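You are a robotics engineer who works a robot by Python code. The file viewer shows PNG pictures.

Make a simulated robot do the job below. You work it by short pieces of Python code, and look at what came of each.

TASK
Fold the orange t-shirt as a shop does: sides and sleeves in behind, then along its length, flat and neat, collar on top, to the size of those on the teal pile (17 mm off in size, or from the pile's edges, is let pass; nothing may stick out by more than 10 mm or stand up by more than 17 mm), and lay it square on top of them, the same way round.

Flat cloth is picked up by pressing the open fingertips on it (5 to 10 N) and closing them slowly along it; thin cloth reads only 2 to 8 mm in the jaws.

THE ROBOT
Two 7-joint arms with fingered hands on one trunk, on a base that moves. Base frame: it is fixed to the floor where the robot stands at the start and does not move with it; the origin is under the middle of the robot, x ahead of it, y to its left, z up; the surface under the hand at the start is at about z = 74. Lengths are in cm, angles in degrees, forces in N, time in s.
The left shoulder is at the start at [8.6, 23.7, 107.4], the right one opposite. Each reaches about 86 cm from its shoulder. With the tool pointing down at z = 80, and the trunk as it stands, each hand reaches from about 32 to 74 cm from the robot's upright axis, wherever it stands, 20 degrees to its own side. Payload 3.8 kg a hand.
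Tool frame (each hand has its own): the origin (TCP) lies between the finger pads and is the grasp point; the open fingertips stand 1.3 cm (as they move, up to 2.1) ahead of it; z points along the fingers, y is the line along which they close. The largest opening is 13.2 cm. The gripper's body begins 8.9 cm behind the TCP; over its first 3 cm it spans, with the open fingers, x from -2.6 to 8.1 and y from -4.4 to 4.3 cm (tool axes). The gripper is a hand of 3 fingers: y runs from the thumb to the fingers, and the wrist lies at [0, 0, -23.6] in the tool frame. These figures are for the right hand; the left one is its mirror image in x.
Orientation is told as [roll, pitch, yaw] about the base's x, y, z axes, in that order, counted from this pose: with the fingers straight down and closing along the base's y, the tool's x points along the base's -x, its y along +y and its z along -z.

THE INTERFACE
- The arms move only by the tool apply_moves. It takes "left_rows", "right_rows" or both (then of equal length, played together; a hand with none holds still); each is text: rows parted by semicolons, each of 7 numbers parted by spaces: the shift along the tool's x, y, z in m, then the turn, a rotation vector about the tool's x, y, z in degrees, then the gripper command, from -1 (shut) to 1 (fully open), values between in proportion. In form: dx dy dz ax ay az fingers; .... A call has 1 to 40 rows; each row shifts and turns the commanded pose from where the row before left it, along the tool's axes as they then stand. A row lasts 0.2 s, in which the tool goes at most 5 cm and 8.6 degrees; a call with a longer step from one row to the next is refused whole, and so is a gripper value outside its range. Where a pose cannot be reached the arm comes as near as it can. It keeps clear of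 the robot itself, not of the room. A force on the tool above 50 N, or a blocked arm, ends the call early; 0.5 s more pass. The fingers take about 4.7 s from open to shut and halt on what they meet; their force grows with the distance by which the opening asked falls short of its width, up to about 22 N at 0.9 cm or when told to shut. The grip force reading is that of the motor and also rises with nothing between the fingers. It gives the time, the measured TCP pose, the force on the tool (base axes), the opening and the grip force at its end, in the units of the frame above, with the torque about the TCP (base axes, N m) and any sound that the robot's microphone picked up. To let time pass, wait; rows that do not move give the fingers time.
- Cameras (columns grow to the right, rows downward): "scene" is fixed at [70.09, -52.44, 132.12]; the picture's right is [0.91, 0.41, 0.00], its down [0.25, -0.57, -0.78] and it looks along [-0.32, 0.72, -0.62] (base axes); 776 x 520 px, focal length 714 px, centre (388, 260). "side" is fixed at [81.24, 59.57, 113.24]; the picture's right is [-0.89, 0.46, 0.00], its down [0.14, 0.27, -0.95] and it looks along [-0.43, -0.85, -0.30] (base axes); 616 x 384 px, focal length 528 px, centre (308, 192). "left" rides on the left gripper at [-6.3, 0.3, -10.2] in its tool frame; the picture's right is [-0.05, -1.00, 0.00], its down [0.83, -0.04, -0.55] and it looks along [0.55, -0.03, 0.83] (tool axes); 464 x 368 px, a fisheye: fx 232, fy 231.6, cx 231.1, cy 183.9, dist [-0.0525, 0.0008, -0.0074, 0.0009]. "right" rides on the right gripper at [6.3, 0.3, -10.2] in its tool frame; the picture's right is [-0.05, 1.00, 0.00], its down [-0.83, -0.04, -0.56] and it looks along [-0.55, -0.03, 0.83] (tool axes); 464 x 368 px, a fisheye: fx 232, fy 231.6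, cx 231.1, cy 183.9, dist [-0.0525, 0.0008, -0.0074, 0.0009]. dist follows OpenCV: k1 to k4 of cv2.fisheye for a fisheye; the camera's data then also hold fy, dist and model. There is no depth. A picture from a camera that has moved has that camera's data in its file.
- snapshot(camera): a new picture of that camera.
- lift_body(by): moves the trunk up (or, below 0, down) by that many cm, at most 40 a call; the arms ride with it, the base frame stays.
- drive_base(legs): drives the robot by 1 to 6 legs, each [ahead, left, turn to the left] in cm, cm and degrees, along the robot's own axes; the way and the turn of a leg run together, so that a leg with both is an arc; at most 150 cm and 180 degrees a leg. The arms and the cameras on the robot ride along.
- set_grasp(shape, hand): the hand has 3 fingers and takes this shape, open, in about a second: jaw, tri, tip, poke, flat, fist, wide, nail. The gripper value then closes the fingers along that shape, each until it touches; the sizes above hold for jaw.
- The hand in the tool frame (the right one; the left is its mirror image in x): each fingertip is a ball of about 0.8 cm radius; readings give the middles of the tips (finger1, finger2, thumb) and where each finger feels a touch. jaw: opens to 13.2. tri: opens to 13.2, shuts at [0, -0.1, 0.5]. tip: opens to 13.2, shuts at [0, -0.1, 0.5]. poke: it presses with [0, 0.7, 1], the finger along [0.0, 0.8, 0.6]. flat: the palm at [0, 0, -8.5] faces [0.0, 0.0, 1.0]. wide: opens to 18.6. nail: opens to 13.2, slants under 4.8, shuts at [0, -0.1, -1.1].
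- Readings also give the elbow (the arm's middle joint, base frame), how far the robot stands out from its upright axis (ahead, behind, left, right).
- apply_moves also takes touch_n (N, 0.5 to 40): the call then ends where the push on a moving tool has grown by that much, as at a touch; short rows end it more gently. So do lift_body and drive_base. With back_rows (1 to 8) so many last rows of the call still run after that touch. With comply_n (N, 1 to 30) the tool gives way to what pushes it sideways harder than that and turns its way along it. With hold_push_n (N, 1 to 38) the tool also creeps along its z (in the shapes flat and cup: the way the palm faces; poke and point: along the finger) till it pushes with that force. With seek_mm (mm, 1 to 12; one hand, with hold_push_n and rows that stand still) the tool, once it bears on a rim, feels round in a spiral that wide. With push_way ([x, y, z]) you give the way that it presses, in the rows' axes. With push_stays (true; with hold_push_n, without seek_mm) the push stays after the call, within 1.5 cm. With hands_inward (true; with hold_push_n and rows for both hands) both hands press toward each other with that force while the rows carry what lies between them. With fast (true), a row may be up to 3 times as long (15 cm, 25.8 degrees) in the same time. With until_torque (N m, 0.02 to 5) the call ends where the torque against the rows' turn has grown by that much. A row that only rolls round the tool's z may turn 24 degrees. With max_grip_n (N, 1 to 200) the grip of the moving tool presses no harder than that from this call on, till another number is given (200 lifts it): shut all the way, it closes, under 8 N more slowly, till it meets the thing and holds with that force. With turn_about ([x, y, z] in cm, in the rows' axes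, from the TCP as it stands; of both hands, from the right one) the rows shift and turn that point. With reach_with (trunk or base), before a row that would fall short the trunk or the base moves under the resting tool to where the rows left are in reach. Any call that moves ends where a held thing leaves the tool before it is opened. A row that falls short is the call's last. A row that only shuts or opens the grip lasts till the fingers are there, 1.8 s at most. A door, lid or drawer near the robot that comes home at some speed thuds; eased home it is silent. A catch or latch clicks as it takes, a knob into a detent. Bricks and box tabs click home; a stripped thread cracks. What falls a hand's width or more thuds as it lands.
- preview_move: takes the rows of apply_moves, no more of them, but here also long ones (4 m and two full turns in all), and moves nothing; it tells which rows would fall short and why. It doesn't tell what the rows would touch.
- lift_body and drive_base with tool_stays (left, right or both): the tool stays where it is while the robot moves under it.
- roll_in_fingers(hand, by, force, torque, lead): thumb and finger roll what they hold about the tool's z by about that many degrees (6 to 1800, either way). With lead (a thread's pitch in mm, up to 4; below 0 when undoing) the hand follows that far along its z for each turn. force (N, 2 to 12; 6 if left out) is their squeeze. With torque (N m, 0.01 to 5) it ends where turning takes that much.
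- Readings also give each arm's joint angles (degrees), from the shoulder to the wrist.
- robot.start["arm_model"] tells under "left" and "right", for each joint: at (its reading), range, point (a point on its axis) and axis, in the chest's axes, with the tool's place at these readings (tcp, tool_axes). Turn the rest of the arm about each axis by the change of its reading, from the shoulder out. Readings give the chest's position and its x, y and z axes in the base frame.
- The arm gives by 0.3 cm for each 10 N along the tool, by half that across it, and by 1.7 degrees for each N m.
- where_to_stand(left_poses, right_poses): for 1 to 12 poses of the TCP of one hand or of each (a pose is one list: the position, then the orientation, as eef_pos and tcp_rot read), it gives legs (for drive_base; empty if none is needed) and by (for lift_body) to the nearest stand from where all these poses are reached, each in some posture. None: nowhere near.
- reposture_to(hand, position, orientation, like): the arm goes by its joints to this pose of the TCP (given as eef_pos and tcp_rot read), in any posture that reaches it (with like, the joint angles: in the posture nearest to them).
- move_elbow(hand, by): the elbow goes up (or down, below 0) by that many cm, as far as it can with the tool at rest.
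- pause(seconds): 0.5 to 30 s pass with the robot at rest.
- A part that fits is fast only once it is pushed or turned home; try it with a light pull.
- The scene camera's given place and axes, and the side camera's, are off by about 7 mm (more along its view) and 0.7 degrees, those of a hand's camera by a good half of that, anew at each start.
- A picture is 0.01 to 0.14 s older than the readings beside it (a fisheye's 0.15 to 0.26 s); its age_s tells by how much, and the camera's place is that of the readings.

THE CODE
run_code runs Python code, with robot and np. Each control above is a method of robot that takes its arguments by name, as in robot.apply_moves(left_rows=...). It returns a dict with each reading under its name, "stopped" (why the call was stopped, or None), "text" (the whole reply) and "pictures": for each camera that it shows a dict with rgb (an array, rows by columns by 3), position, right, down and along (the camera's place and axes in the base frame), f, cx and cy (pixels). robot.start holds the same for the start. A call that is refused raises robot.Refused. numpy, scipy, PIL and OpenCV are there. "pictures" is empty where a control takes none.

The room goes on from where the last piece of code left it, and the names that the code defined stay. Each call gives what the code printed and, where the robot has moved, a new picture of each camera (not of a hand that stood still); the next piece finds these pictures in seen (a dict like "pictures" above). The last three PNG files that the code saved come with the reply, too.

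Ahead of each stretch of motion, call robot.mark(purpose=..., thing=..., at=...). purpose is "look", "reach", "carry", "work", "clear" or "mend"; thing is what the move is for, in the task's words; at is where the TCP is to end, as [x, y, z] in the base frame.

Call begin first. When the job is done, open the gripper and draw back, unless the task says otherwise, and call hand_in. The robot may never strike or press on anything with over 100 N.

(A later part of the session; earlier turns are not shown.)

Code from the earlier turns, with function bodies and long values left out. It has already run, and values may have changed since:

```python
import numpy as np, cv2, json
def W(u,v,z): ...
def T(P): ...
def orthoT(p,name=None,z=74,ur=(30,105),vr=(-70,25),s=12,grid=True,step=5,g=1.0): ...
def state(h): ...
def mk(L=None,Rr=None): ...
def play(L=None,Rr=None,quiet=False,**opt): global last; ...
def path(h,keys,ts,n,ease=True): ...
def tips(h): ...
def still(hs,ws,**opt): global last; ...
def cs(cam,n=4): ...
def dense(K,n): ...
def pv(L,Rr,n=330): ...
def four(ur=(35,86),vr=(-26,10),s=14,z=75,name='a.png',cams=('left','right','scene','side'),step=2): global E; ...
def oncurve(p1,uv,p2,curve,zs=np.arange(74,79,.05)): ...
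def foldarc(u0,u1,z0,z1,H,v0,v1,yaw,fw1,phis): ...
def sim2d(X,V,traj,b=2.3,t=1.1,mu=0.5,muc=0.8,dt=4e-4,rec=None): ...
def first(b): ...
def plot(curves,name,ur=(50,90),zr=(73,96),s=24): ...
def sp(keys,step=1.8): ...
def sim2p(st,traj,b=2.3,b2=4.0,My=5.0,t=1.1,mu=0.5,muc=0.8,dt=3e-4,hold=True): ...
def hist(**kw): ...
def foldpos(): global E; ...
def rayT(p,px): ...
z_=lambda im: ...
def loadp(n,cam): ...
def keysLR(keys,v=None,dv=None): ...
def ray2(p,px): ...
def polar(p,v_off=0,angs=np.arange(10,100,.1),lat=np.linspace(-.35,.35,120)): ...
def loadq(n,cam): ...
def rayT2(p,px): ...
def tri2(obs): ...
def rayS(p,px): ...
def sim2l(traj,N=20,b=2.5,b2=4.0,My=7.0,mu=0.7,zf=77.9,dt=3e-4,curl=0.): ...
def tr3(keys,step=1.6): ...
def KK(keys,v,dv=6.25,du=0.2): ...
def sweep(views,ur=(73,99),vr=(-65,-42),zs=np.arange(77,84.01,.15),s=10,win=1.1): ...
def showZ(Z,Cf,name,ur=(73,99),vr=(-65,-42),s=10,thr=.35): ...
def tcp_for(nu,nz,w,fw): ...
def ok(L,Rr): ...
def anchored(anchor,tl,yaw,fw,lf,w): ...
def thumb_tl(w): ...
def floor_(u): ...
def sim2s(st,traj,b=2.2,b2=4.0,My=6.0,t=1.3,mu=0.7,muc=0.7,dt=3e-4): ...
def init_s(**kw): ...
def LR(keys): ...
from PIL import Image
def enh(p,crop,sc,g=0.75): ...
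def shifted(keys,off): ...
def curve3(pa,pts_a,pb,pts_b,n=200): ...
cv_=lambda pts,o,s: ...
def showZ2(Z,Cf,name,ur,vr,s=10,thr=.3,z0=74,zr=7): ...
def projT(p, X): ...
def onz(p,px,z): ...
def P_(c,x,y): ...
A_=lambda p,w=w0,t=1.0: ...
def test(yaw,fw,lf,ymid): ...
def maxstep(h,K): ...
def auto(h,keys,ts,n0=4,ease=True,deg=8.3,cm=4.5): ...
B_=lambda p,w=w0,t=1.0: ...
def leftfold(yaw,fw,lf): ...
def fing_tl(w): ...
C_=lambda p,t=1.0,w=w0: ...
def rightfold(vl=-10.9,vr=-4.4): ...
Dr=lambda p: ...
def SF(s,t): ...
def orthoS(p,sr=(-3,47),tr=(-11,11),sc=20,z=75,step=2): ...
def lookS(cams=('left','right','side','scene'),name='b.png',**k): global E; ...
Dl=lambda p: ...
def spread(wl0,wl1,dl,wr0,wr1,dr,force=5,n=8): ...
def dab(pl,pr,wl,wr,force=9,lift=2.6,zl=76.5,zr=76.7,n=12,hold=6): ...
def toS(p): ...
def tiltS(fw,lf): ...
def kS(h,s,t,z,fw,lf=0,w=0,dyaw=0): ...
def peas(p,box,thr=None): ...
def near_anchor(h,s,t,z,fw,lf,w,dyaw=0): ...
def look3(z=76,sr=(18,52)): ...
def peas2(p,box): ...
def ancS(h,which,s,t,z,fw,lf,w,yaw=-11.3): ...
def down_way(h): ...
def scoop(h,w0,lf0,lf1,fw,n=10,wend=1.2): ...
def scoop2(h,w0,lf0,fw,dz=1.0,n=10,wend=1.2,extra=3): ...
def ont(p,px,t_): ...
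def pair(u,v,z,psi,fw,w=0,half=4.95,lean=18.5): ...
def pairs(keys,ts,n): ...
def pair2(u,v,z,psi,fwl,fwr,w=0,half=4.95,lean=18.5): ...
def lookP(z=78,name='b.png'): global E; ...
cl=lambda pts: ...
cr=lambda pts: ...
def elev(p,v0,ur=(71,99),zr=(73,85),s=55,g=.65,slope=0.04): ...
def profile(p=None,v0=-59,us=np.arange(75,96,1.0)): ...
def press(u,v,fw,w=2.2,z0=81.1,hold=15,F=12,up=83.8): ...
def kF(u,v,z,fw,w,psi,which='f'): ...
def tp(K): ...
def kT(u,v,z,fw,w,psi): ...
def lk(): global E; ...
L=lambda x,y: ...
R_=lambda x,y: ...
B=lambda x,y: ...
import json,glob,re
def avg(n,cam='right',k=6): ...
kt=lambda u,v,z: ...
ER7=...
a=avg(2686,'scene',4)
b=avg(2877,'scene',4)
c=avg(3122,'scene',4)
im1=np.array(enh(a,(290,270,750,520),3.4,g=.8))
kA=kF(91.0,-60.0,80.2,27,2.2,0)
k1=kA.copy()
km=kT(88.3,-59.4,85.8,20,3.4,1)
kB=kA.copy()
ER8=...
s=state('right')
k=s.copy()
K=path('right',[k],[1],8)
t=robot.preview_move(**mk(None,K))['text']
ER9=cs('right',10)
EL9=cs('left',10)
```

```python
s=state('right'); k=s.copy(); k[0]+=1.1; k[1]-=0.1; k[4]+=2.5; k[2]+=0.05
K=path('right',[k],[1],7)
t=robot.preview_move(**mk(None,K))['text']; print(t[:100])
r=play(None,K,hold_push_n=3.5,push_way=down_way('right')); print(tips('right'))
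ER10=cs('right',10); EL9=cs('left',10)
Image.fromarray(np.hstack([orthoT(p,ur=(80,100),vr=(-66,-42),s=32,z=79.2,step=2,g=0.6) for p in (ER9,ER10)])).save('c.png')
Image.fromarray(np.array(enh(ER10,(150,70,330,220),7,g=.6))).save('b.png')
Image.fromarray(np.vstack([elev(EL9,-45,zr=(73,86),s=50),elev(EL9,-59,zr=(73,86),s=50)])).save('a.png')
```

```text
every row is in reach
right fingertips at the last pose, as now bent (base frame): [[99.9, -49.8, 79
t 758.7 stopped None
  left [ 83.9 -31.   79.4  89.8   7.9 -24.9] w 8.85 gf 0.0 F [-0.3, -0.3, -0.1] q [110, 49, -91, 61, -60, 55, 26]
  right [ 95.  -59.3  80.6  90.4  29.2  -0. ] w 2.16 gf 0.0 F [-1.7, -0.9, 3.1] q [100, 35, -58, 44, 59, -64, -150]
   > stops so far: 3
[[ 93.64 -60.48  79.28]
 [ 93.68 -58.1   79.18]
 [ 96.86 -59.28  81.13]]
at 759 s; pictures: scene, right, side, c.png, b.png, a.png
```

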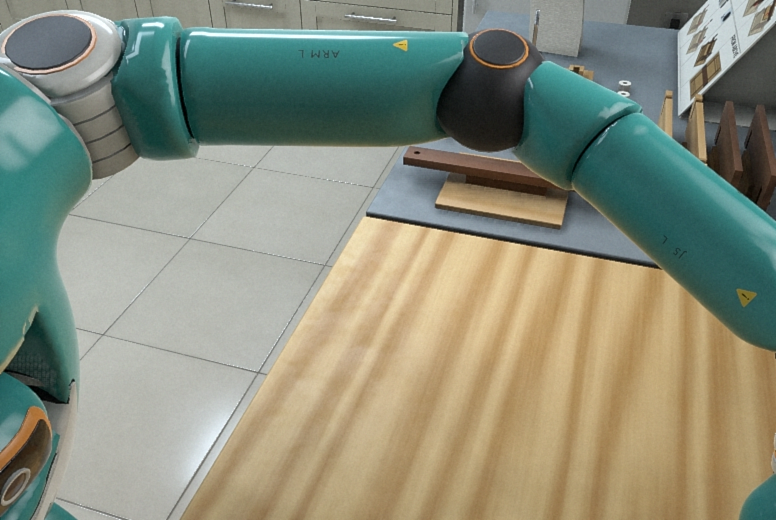

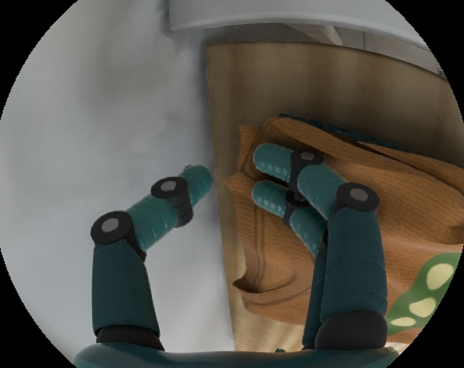

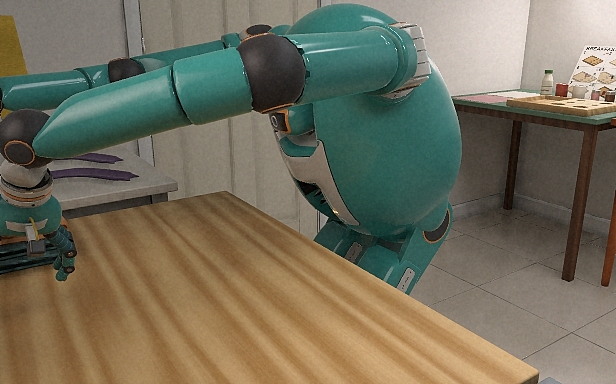

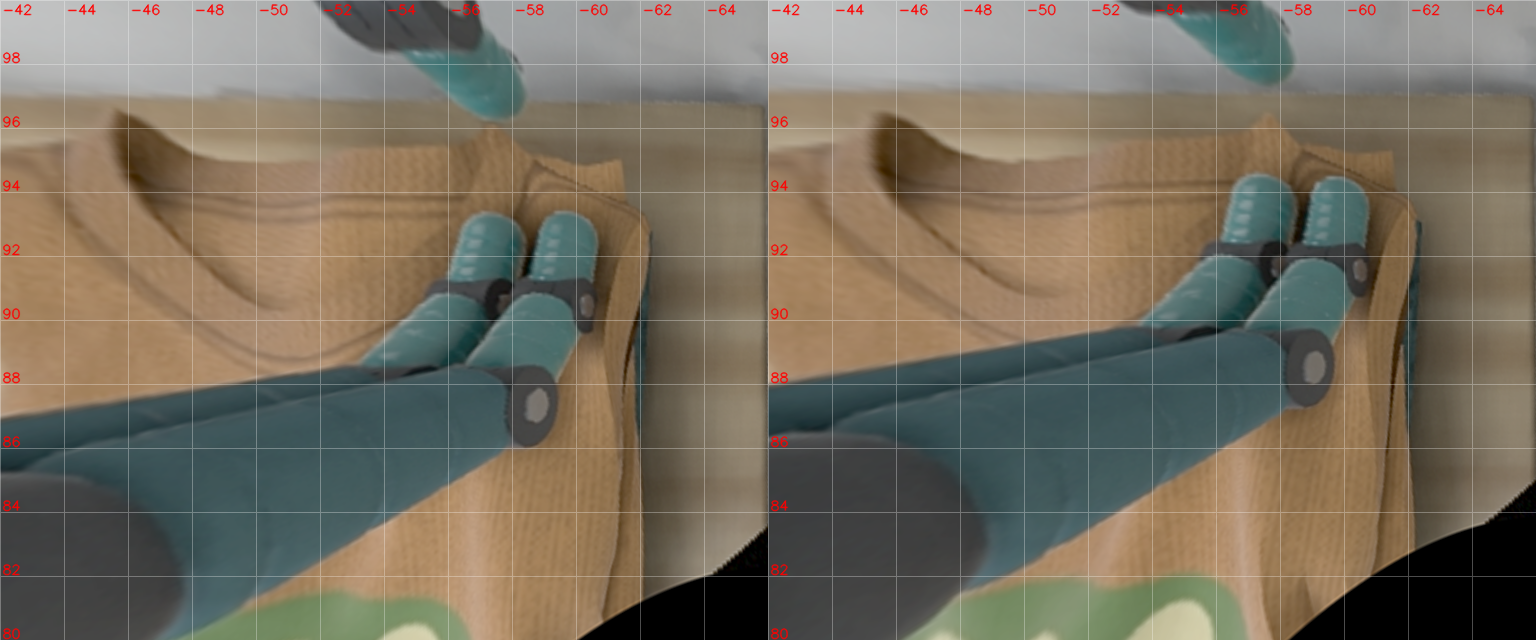

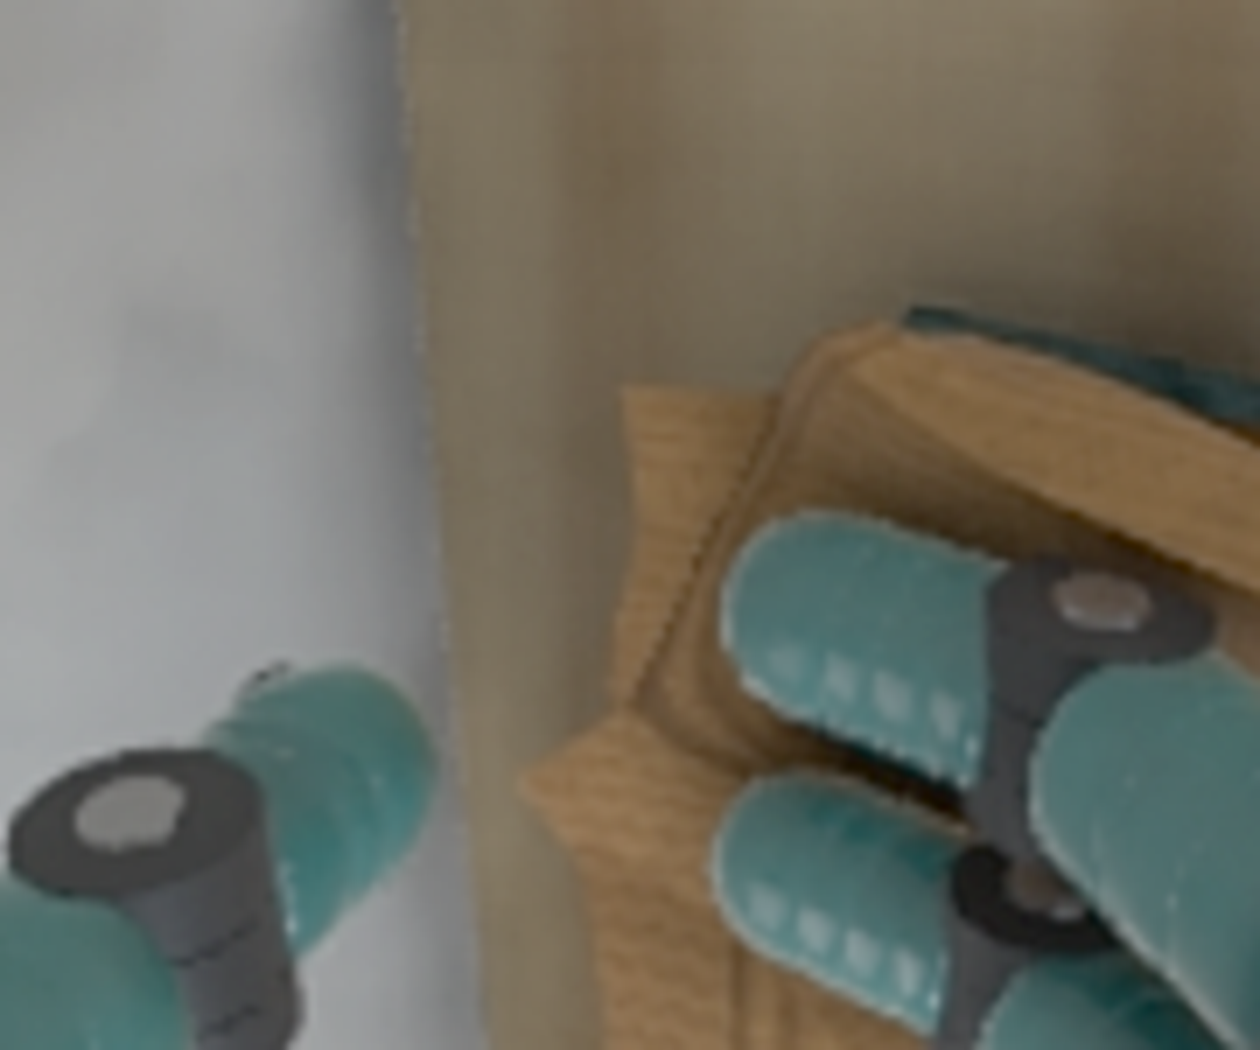

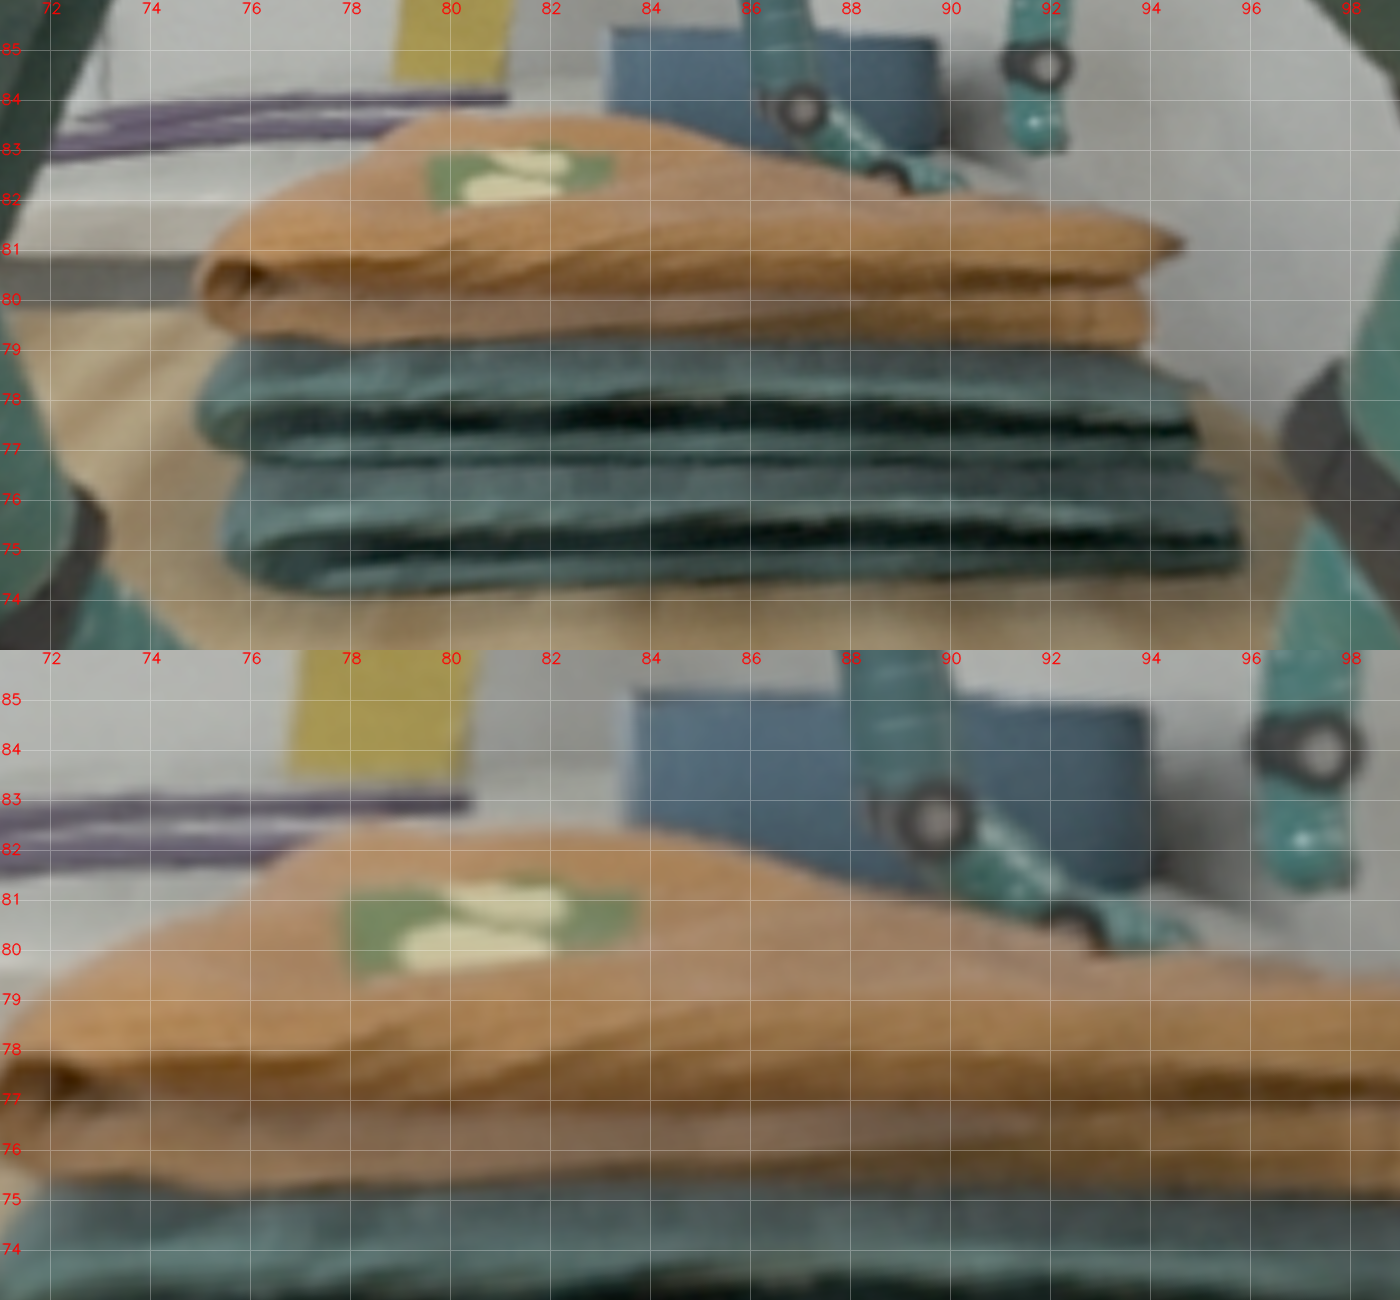

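```python
for cam in ('right','left'):
    fs=sorted(glob.glob('pics/*_%s.json'%cam),key=lambda s:int(re.findall(r'(\d+)_',s)[0]))
    lp=None; out=[]
    for f in fs:
        n=int(re.findall(r'(\d+)_',f)[0])
        if n>3640: break
        j=json.load(open(f)); p=np.round(T(np.array(j['position'])),0)
        if lp is None or np.abs(p-lp).max()>0.9:
            lp=p
            if np.hypot(p[0]-88,p[1]+53)<36: out.append((n,p.astype(int).tolist()))
    print(cam,out)
```

```text
right [(1092, [78, -41, 109]), (1120, [80, -53, 103]), (1147, [81, -53, 98]), (1174, [75, -53, 95]), (1201, [74, -53, 91]), (1228, [72, -53, 90]), (1257, [78, -55, 98]), (1286, [85, -57, 98]), (1344, [91, -54, 91]), (1386, [89, -54, 91]), (1425, [88, -54, 96]), (1452, [72, -54, 106]), (1765, [84, -27, 88]), (1975, [56, -39, 85]), (3595, [64, -50, 104]), (3632, [70, -61, 101])]
left [(1084, [78, -29, 109]), (1112, [81, -41, 102]), (1139, [81, -40, 97]), (1166, [75, -41, 94]), (1193, [74, -41, 91]), (1220, [71, -41, 90]), (1247, [77, -40, 98]), (1278, [85, -38, 98]), (1336, [86, -37, 87]), (1369, [82, -39, 86]), (1380, [81, -41, 87]), (1395, [82, -38, 86]), (1406, [82, -39, 86]), (1417, [79, -40, 90]), (1444, [59, -42, 97]), (2287, [78, -20, 92]), (2301, [80, -21, 86]), (2304, [80, -19, 86]), (2336, [80, -18, 89]), (2346, [80, -19, 86]), (2348, [80, -18, 86]), (2543, [81, -18, 92]), (3587, [75, -34, 110]), (3624, [80, -44, 106])]
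at 759 s; pictures: none, as the robot has not moved
```

```python
ps=[avg(1092,'right'),avg(1084,'left'),avg(1452,'right'),avg(1765,'right'),avg(3587,'left'),avg(3595,'right')]
ims=[orthoT(p,ur=(71,100),vr=(-66,-40),s=22,z=77.7,step=2,g=0.5) for p in ps]
Image.fromarray(np.vstack([np.hstack(ims[:3]),np.hstack(ims[3:])])).save('a.png')
```

```text
at 759 s; pictures: a.png
```

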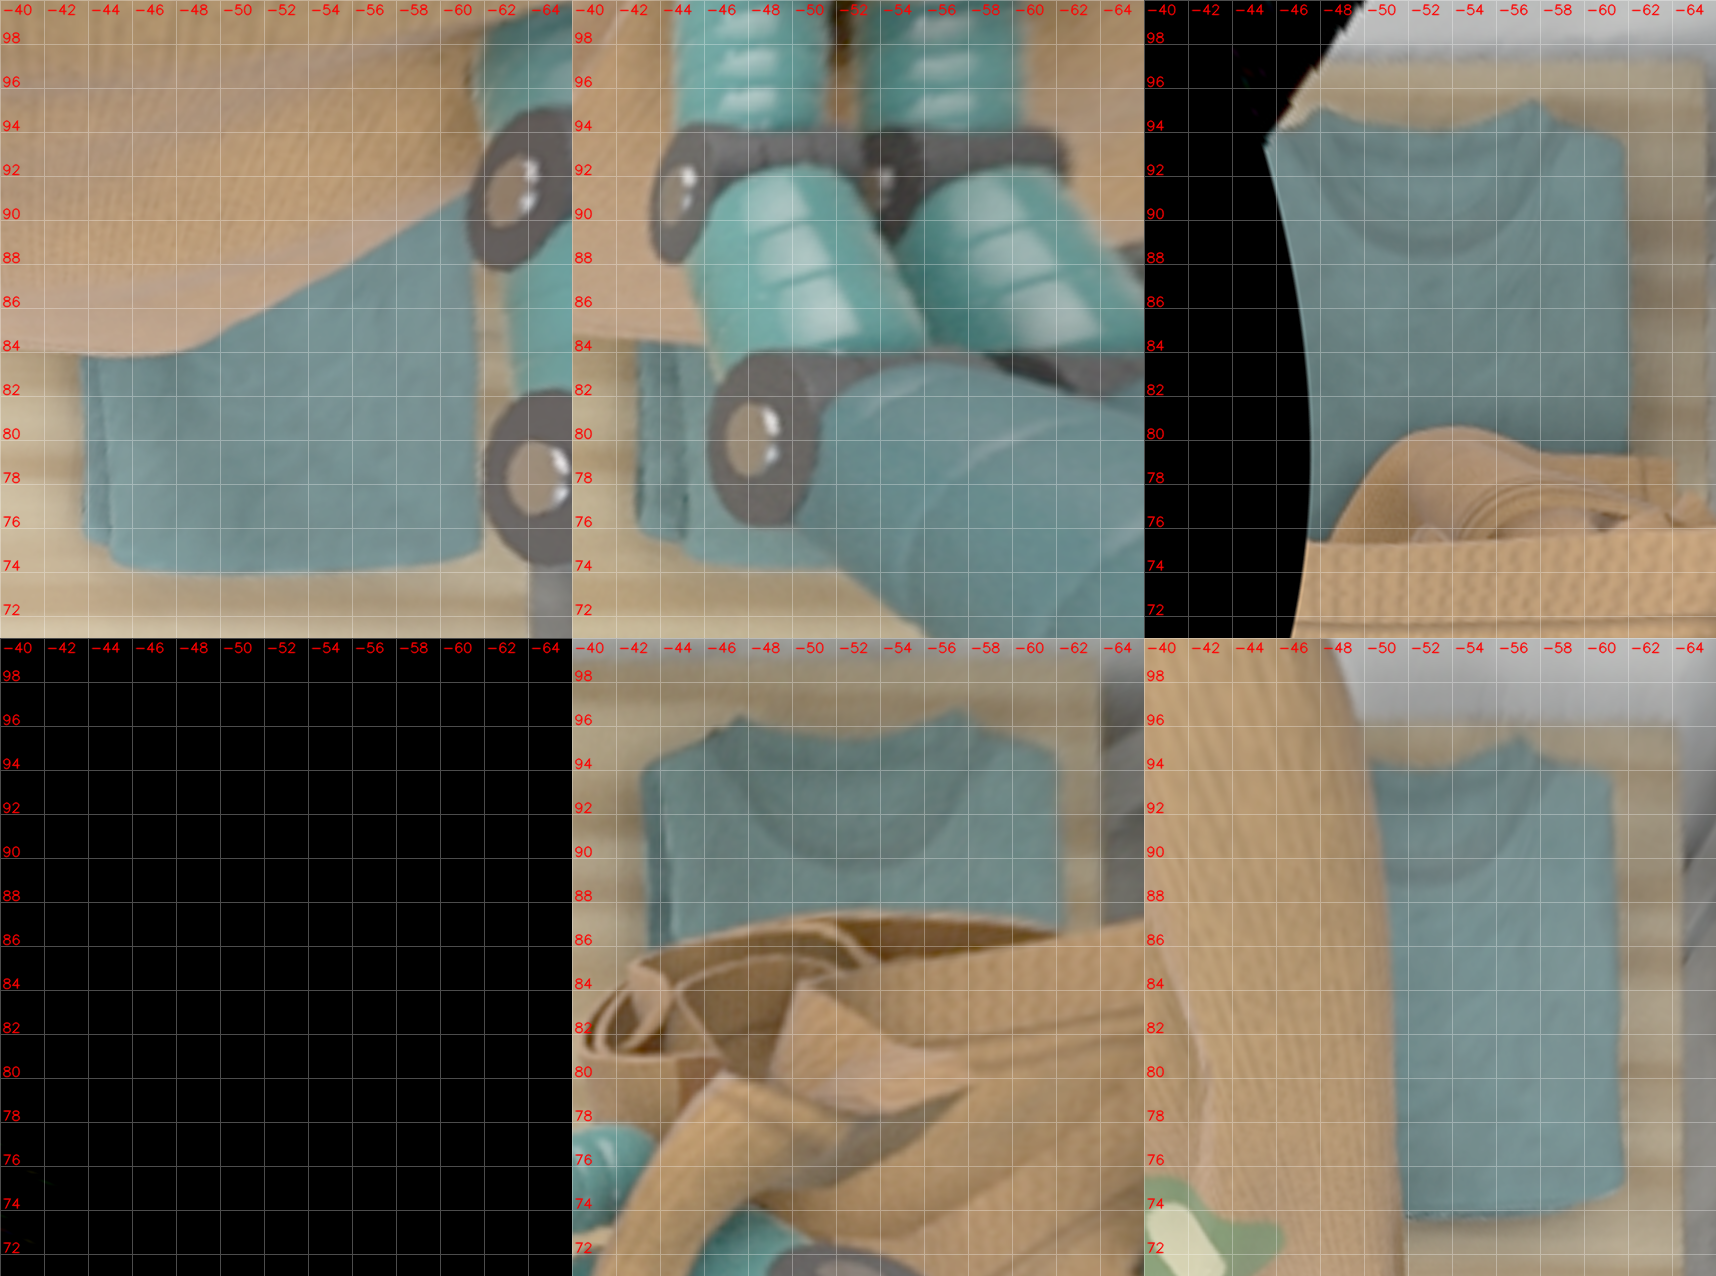

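```python
s=state('right')
kt=lambda u,v,z,lf=26: anchored([u,v,z],thumb_tl(7.5),91,6,lf,7.5)
kP=kt(79.9,-63.3,81.2)
k0=s.copy(); k0[2]+=2.0; k0[0]-=0.05
k1=s.copy(); k1[2]=84.6; k1[0]-=0.9; k1[1]-=0.2
km=np.array([84.5,-62.0,85.4,91.5,16,12,4.8])
kn=kt(80.2,-63.6,83.4,24)
K=auto('right',[k0,k1,km,kn,kP],[0.9,1.7,3.9,5.9,6.7],17); tp(K)
t=robot.preview_move(**mk(None,K))['text']; print(t[:100])
if 'every row' in t:
    robot.mark(purpose='mend',thing='orange t-shirt: reach its lower half at the right edge, to draw the hem corner in',at=[float(x) for x in W(*kP[:3])])
    r=play(None,K); print(tips('right'))
    ER11=cs('right',12); EL11=cs('left',10)
    Image.fromarray(np.array(enh(ER11,(20,105,275,260),6,g=.6))).save('b.png')
    Image.fromarray(np.vstack([elev(ER11,-61.5,ur=(71,99),zr=(73,86),s=50),elev(EL11,-59,zr=(73,86),s=50)])).save('a.png')
```

```text
[ 95.  -59.3  80.8  90.4  29.2  -0.    2.2] [ 93.7 -59.3  79.5] [ 96.9 -59.3  81.4]
[ 95.  -59.3  81.4  90.4  29.2  -0.    2.2] [ 93.6 -59.3  80.1] [ 96.9 -59.3  82. ]
[ 95.  -59.3  82.4  90.4  29.2  -0.    2.2] [ 93.6 -59.3  81. ] [ 96.9 -59.3  83. ]
[ 94.7 -59.4  83.7  90.4  29.2  -0.    2.2] [ 93.4 -59.4  82.3] [ 96.6 -59.3  84.3]
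[ 94.1 -59.5  84.6  90.4  29.2  -0.    2.2] [ 92.7 -59.5  83.3] [ 96.  -59.5  85.2]
[ 92.8 -59.8  84.9  90.5  28.    1.    2.4] [ 91.3 -59.9  83.6] [ 94.8 -59.8  85.5]
[ 90.8 -60.4  85.1  90.8  25.2   3.5   3. ] [ 89.  -60.4  83.8] [ 93.1 -60.4  85.8]
[ 88.4 -61.   85.3  91.2  21.6   6.7   3.6] [ 86.2 -61.   83.9] [ 91.1 -61.   85.9]
[ 86.  -61.6  85.4  91.4  18.   10.    4.4] [ 83.4 -61.6  84. ] [ 89.  -61.6  86. ]
[ 83.8 -62.1  85.4  91.5  15.2  12.9   5. ] [ 80.8 -62.   84.1] [ 87.1 -62.1  85.9]
[ 81.3 -62.7  85.1  91.4  12.2  15.9   5.8] [ 77.8 -62.5  83.9] [ 85.  -62.6  85.6]
[ 78.7 -63.2  84.6  91.2   9.2  19.1   6.6] [ 74.8 -63.   83.5] [ 82.8 -63.1  85. ]
[ 76.6 -63.6  84.   91.1   6.9  21.9   7.2] [ 72.3 -63.4  83. ] [ 81.1 -63.5  84.2]
[ 75.6 -63.7  83.2  91.    6.   24.    7.5] [ 71.2 -63.5  82.3] [ 80.2 -63.6  83.4]
[ 75.4 -63.6  82.2  91.    6.   25.2   7.5] [ 70.9 -63.4  81.3] [ 80.  -63.5  82.4]
[ 75.3 -63.5  81.4  91.    6.   25.8   7.5] [ 70.9 -63.3  80.5] [ 79.9 -63.4  81.6]
[ 75.3 -63.4  81.   91.    6.   26.    7.5] [ 70.9 -63.2  80.1] [ 79.9 -63.3  81.2]
every row is in reach
right fingertips at the last pose, as now bent (base frame): [[80.3, -55.7, 79
t 762.3 stopped None
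  left [ 84.  -31.   79.3  89.8   7.9 -24.9] w 8.85 gf 0.1 F [-0.2, 0.1, 0.2] q [110, 49, -91, 61, -60, 55, 26]
  right [ 75.4 -63.4  80.8  90.8   6.5  26.3] w 7.41 gf 0.0 F [0.4, 0.1, 0.3] q [76, 63, -40, 85, 93, -77, -149]
   > stops so far: 3
[[ 71.02 -64.13  79.36]
 [ 70.93 -62.04  80.43]
 [ 79.95 -63.31  81.02]]
at 762 s; pictures: scene, right, side, b.png, a.png
```

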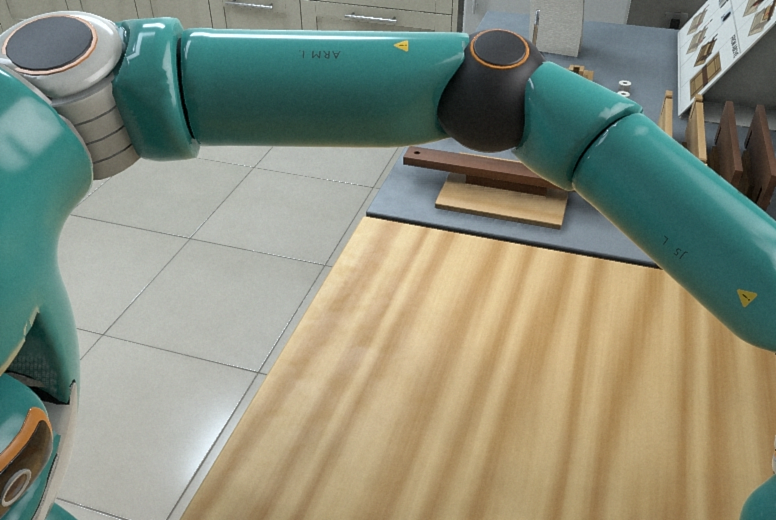

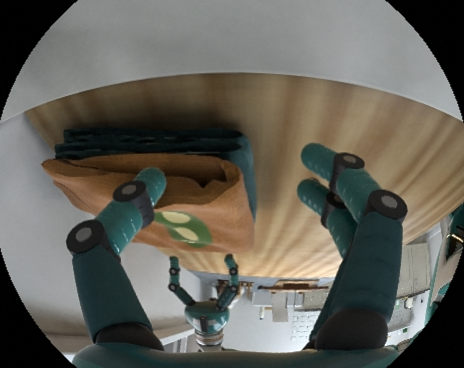

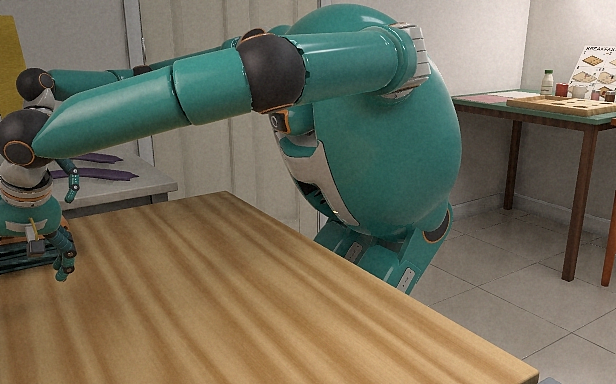

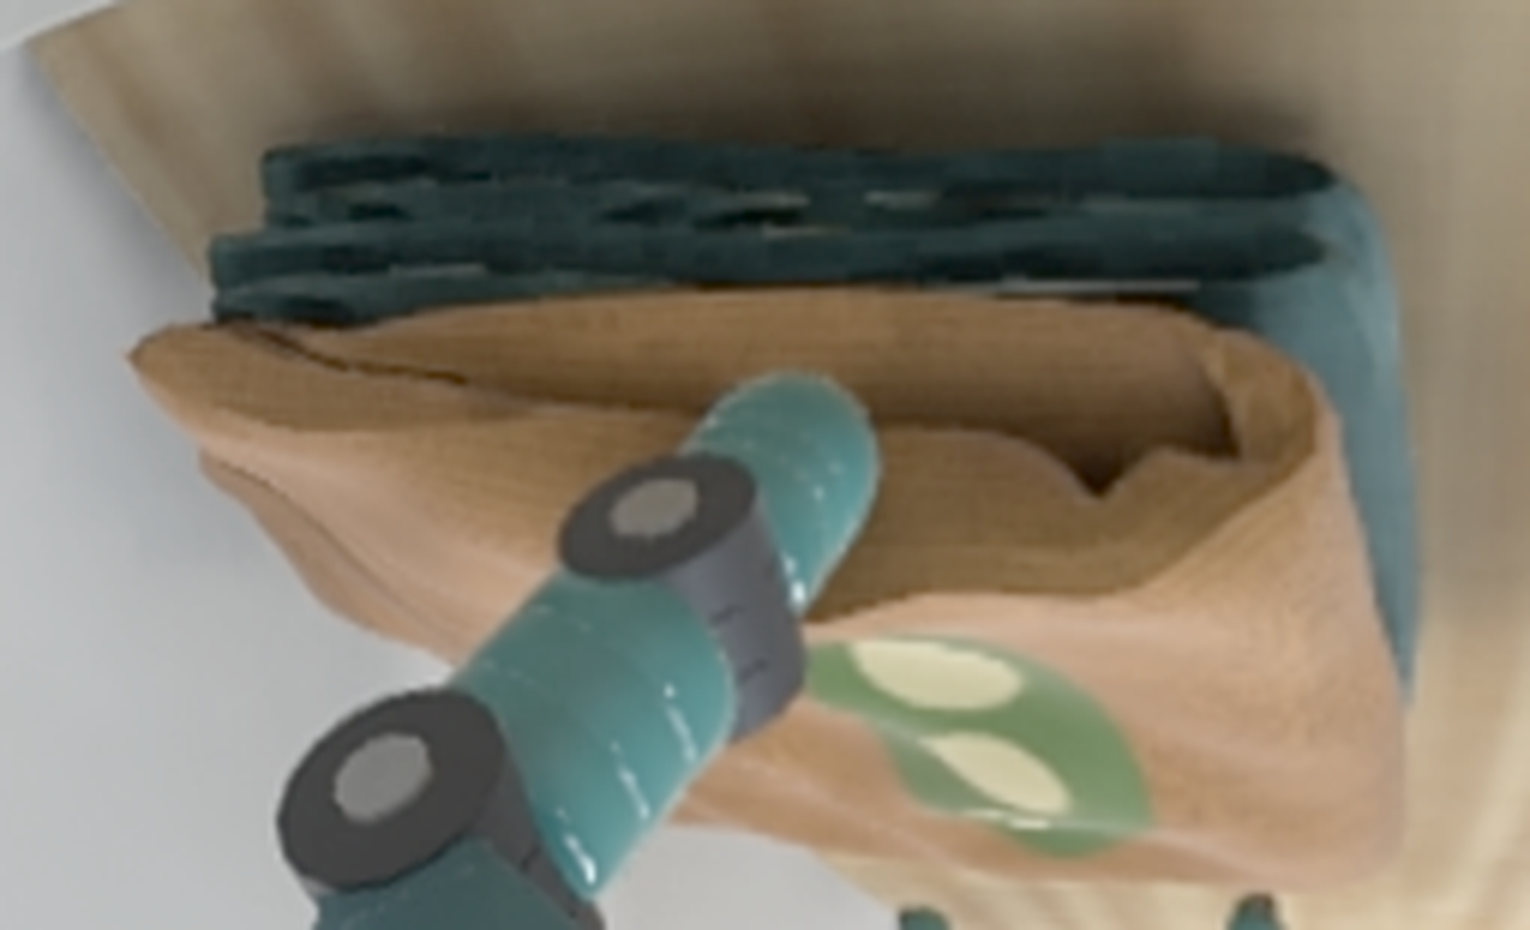

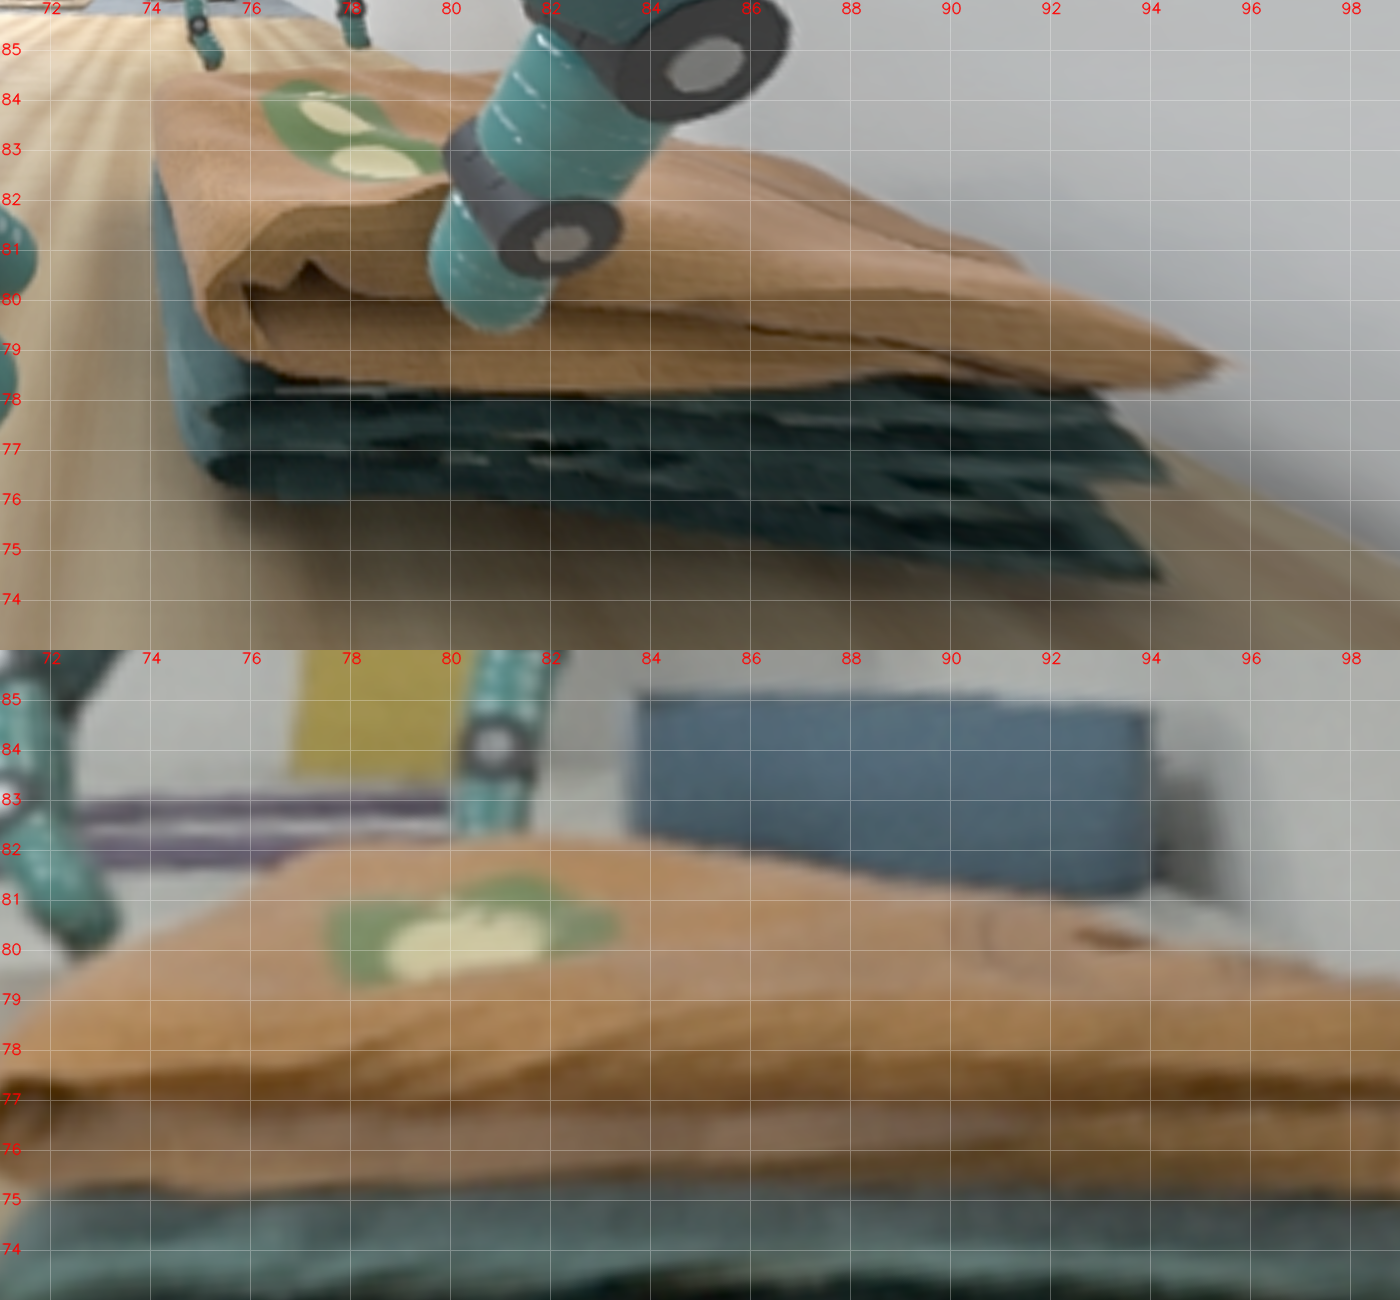

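```python
K=auto('right',[kt(80.2,-62.5,79.95),kt(80.3,-61.3,79.6)],[1,2],5)
r=play(None,K)
if r['stopped'] is None:
    r=still(['right'],[7.5]*4,hold_push_n=4,push_way=down_way('right')); print(tips('right'))
    ER12=cs('right',8); EL12=cs('left',8)
    s=state('right'); k=s.copy(); k[0]-=1.7; k[1]+=0.05
    robot.mark(purpose='mend',thing='orange t-shirt: draw the hem corner in under the shoulder',at=[float(x) for x in W(*k[:3])])
    r=play(None,path('right',[k],[1],8),hold_push_n=4,push_way=down_way('right')); print(tips('right'))
    ER13=cs('right',12); EL13=cs('left',12)
    Image.fromarray(np.vstack([np.array(enh(p,(10,115,275,235),6,g=.6)) for p in (ER12,ER13)])).save('b.png')
    Image.fromarray(np.vstack([elev(p,-61.5,ur=(71,99),zr=(74,85),s=50) for p in (ER12,ER13)])).save('a.png')
    Image.fromarray(np.vstack([elev(p,-59,zr=(75,85),s=50) for p in (EL12,EL13)])).save('c.png')
```

```text
t 763.6 stopped None
  left [ 84.  -31.   79.3  89.8   7.9 -24.9] w 8.85 gf 0.0 F [-0.2, -0.5, -0.1] q [110, 49, -91, 61, -60, 55, 26]
  right [ 75.7 -61.4  79.4  91.1   5.8  26.2] w 7.41 gf 0.0 F [0.1, -0.5, 0.7] q [77, 60, -41, 84, 91, -76, -148]
   > stops so far: 3
t 764.6 stopped None
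  left [ 83.9 -31.   79.3  89.8   7.9 -24.9] w 8.85 gf 0.1 F [-0.4, -0.3, 0.3] q [110, 49, -91, 61, -60, 55, 26]
  right [ 75.8 -61.5  79.2  91.1   6.2  26.2] w 7.41 gf 0.2 F [-0.5, -0.4, 3.9] q [76, 60, -41, 84, 91, -76, -148]
   > stops so far: 3
[[ 71.39 -62.22  77.76]
 [ 71.29 -60.13  78.83]
 [ 80.32 -61.34  79.39]]
t 766.6 stopped None
  left [ 84.  -31.   79.3  89.8   7.9 -24.9] w 8.85 gf 0.2 F [0.0, -0.4, 0.0] q [110, 49, -91, 61, -60, 55, 26]
  right [ 74.1 -61.3  79.2  91.2   6.5  26. ] w 7.47 gf 0.1 F [2.6, 0.1, 4.0] q [74, 62, -40, 89, 90, -75, -146]
   > stops so far: 3
[[ 69.78 -62.11  77.76]
 [ 69.67 -60.01  78.81]
 [ 78.88 -61.21  79.36]]
at 767 s; pictures: scene, right, side, b.png, a.png, c.png
```

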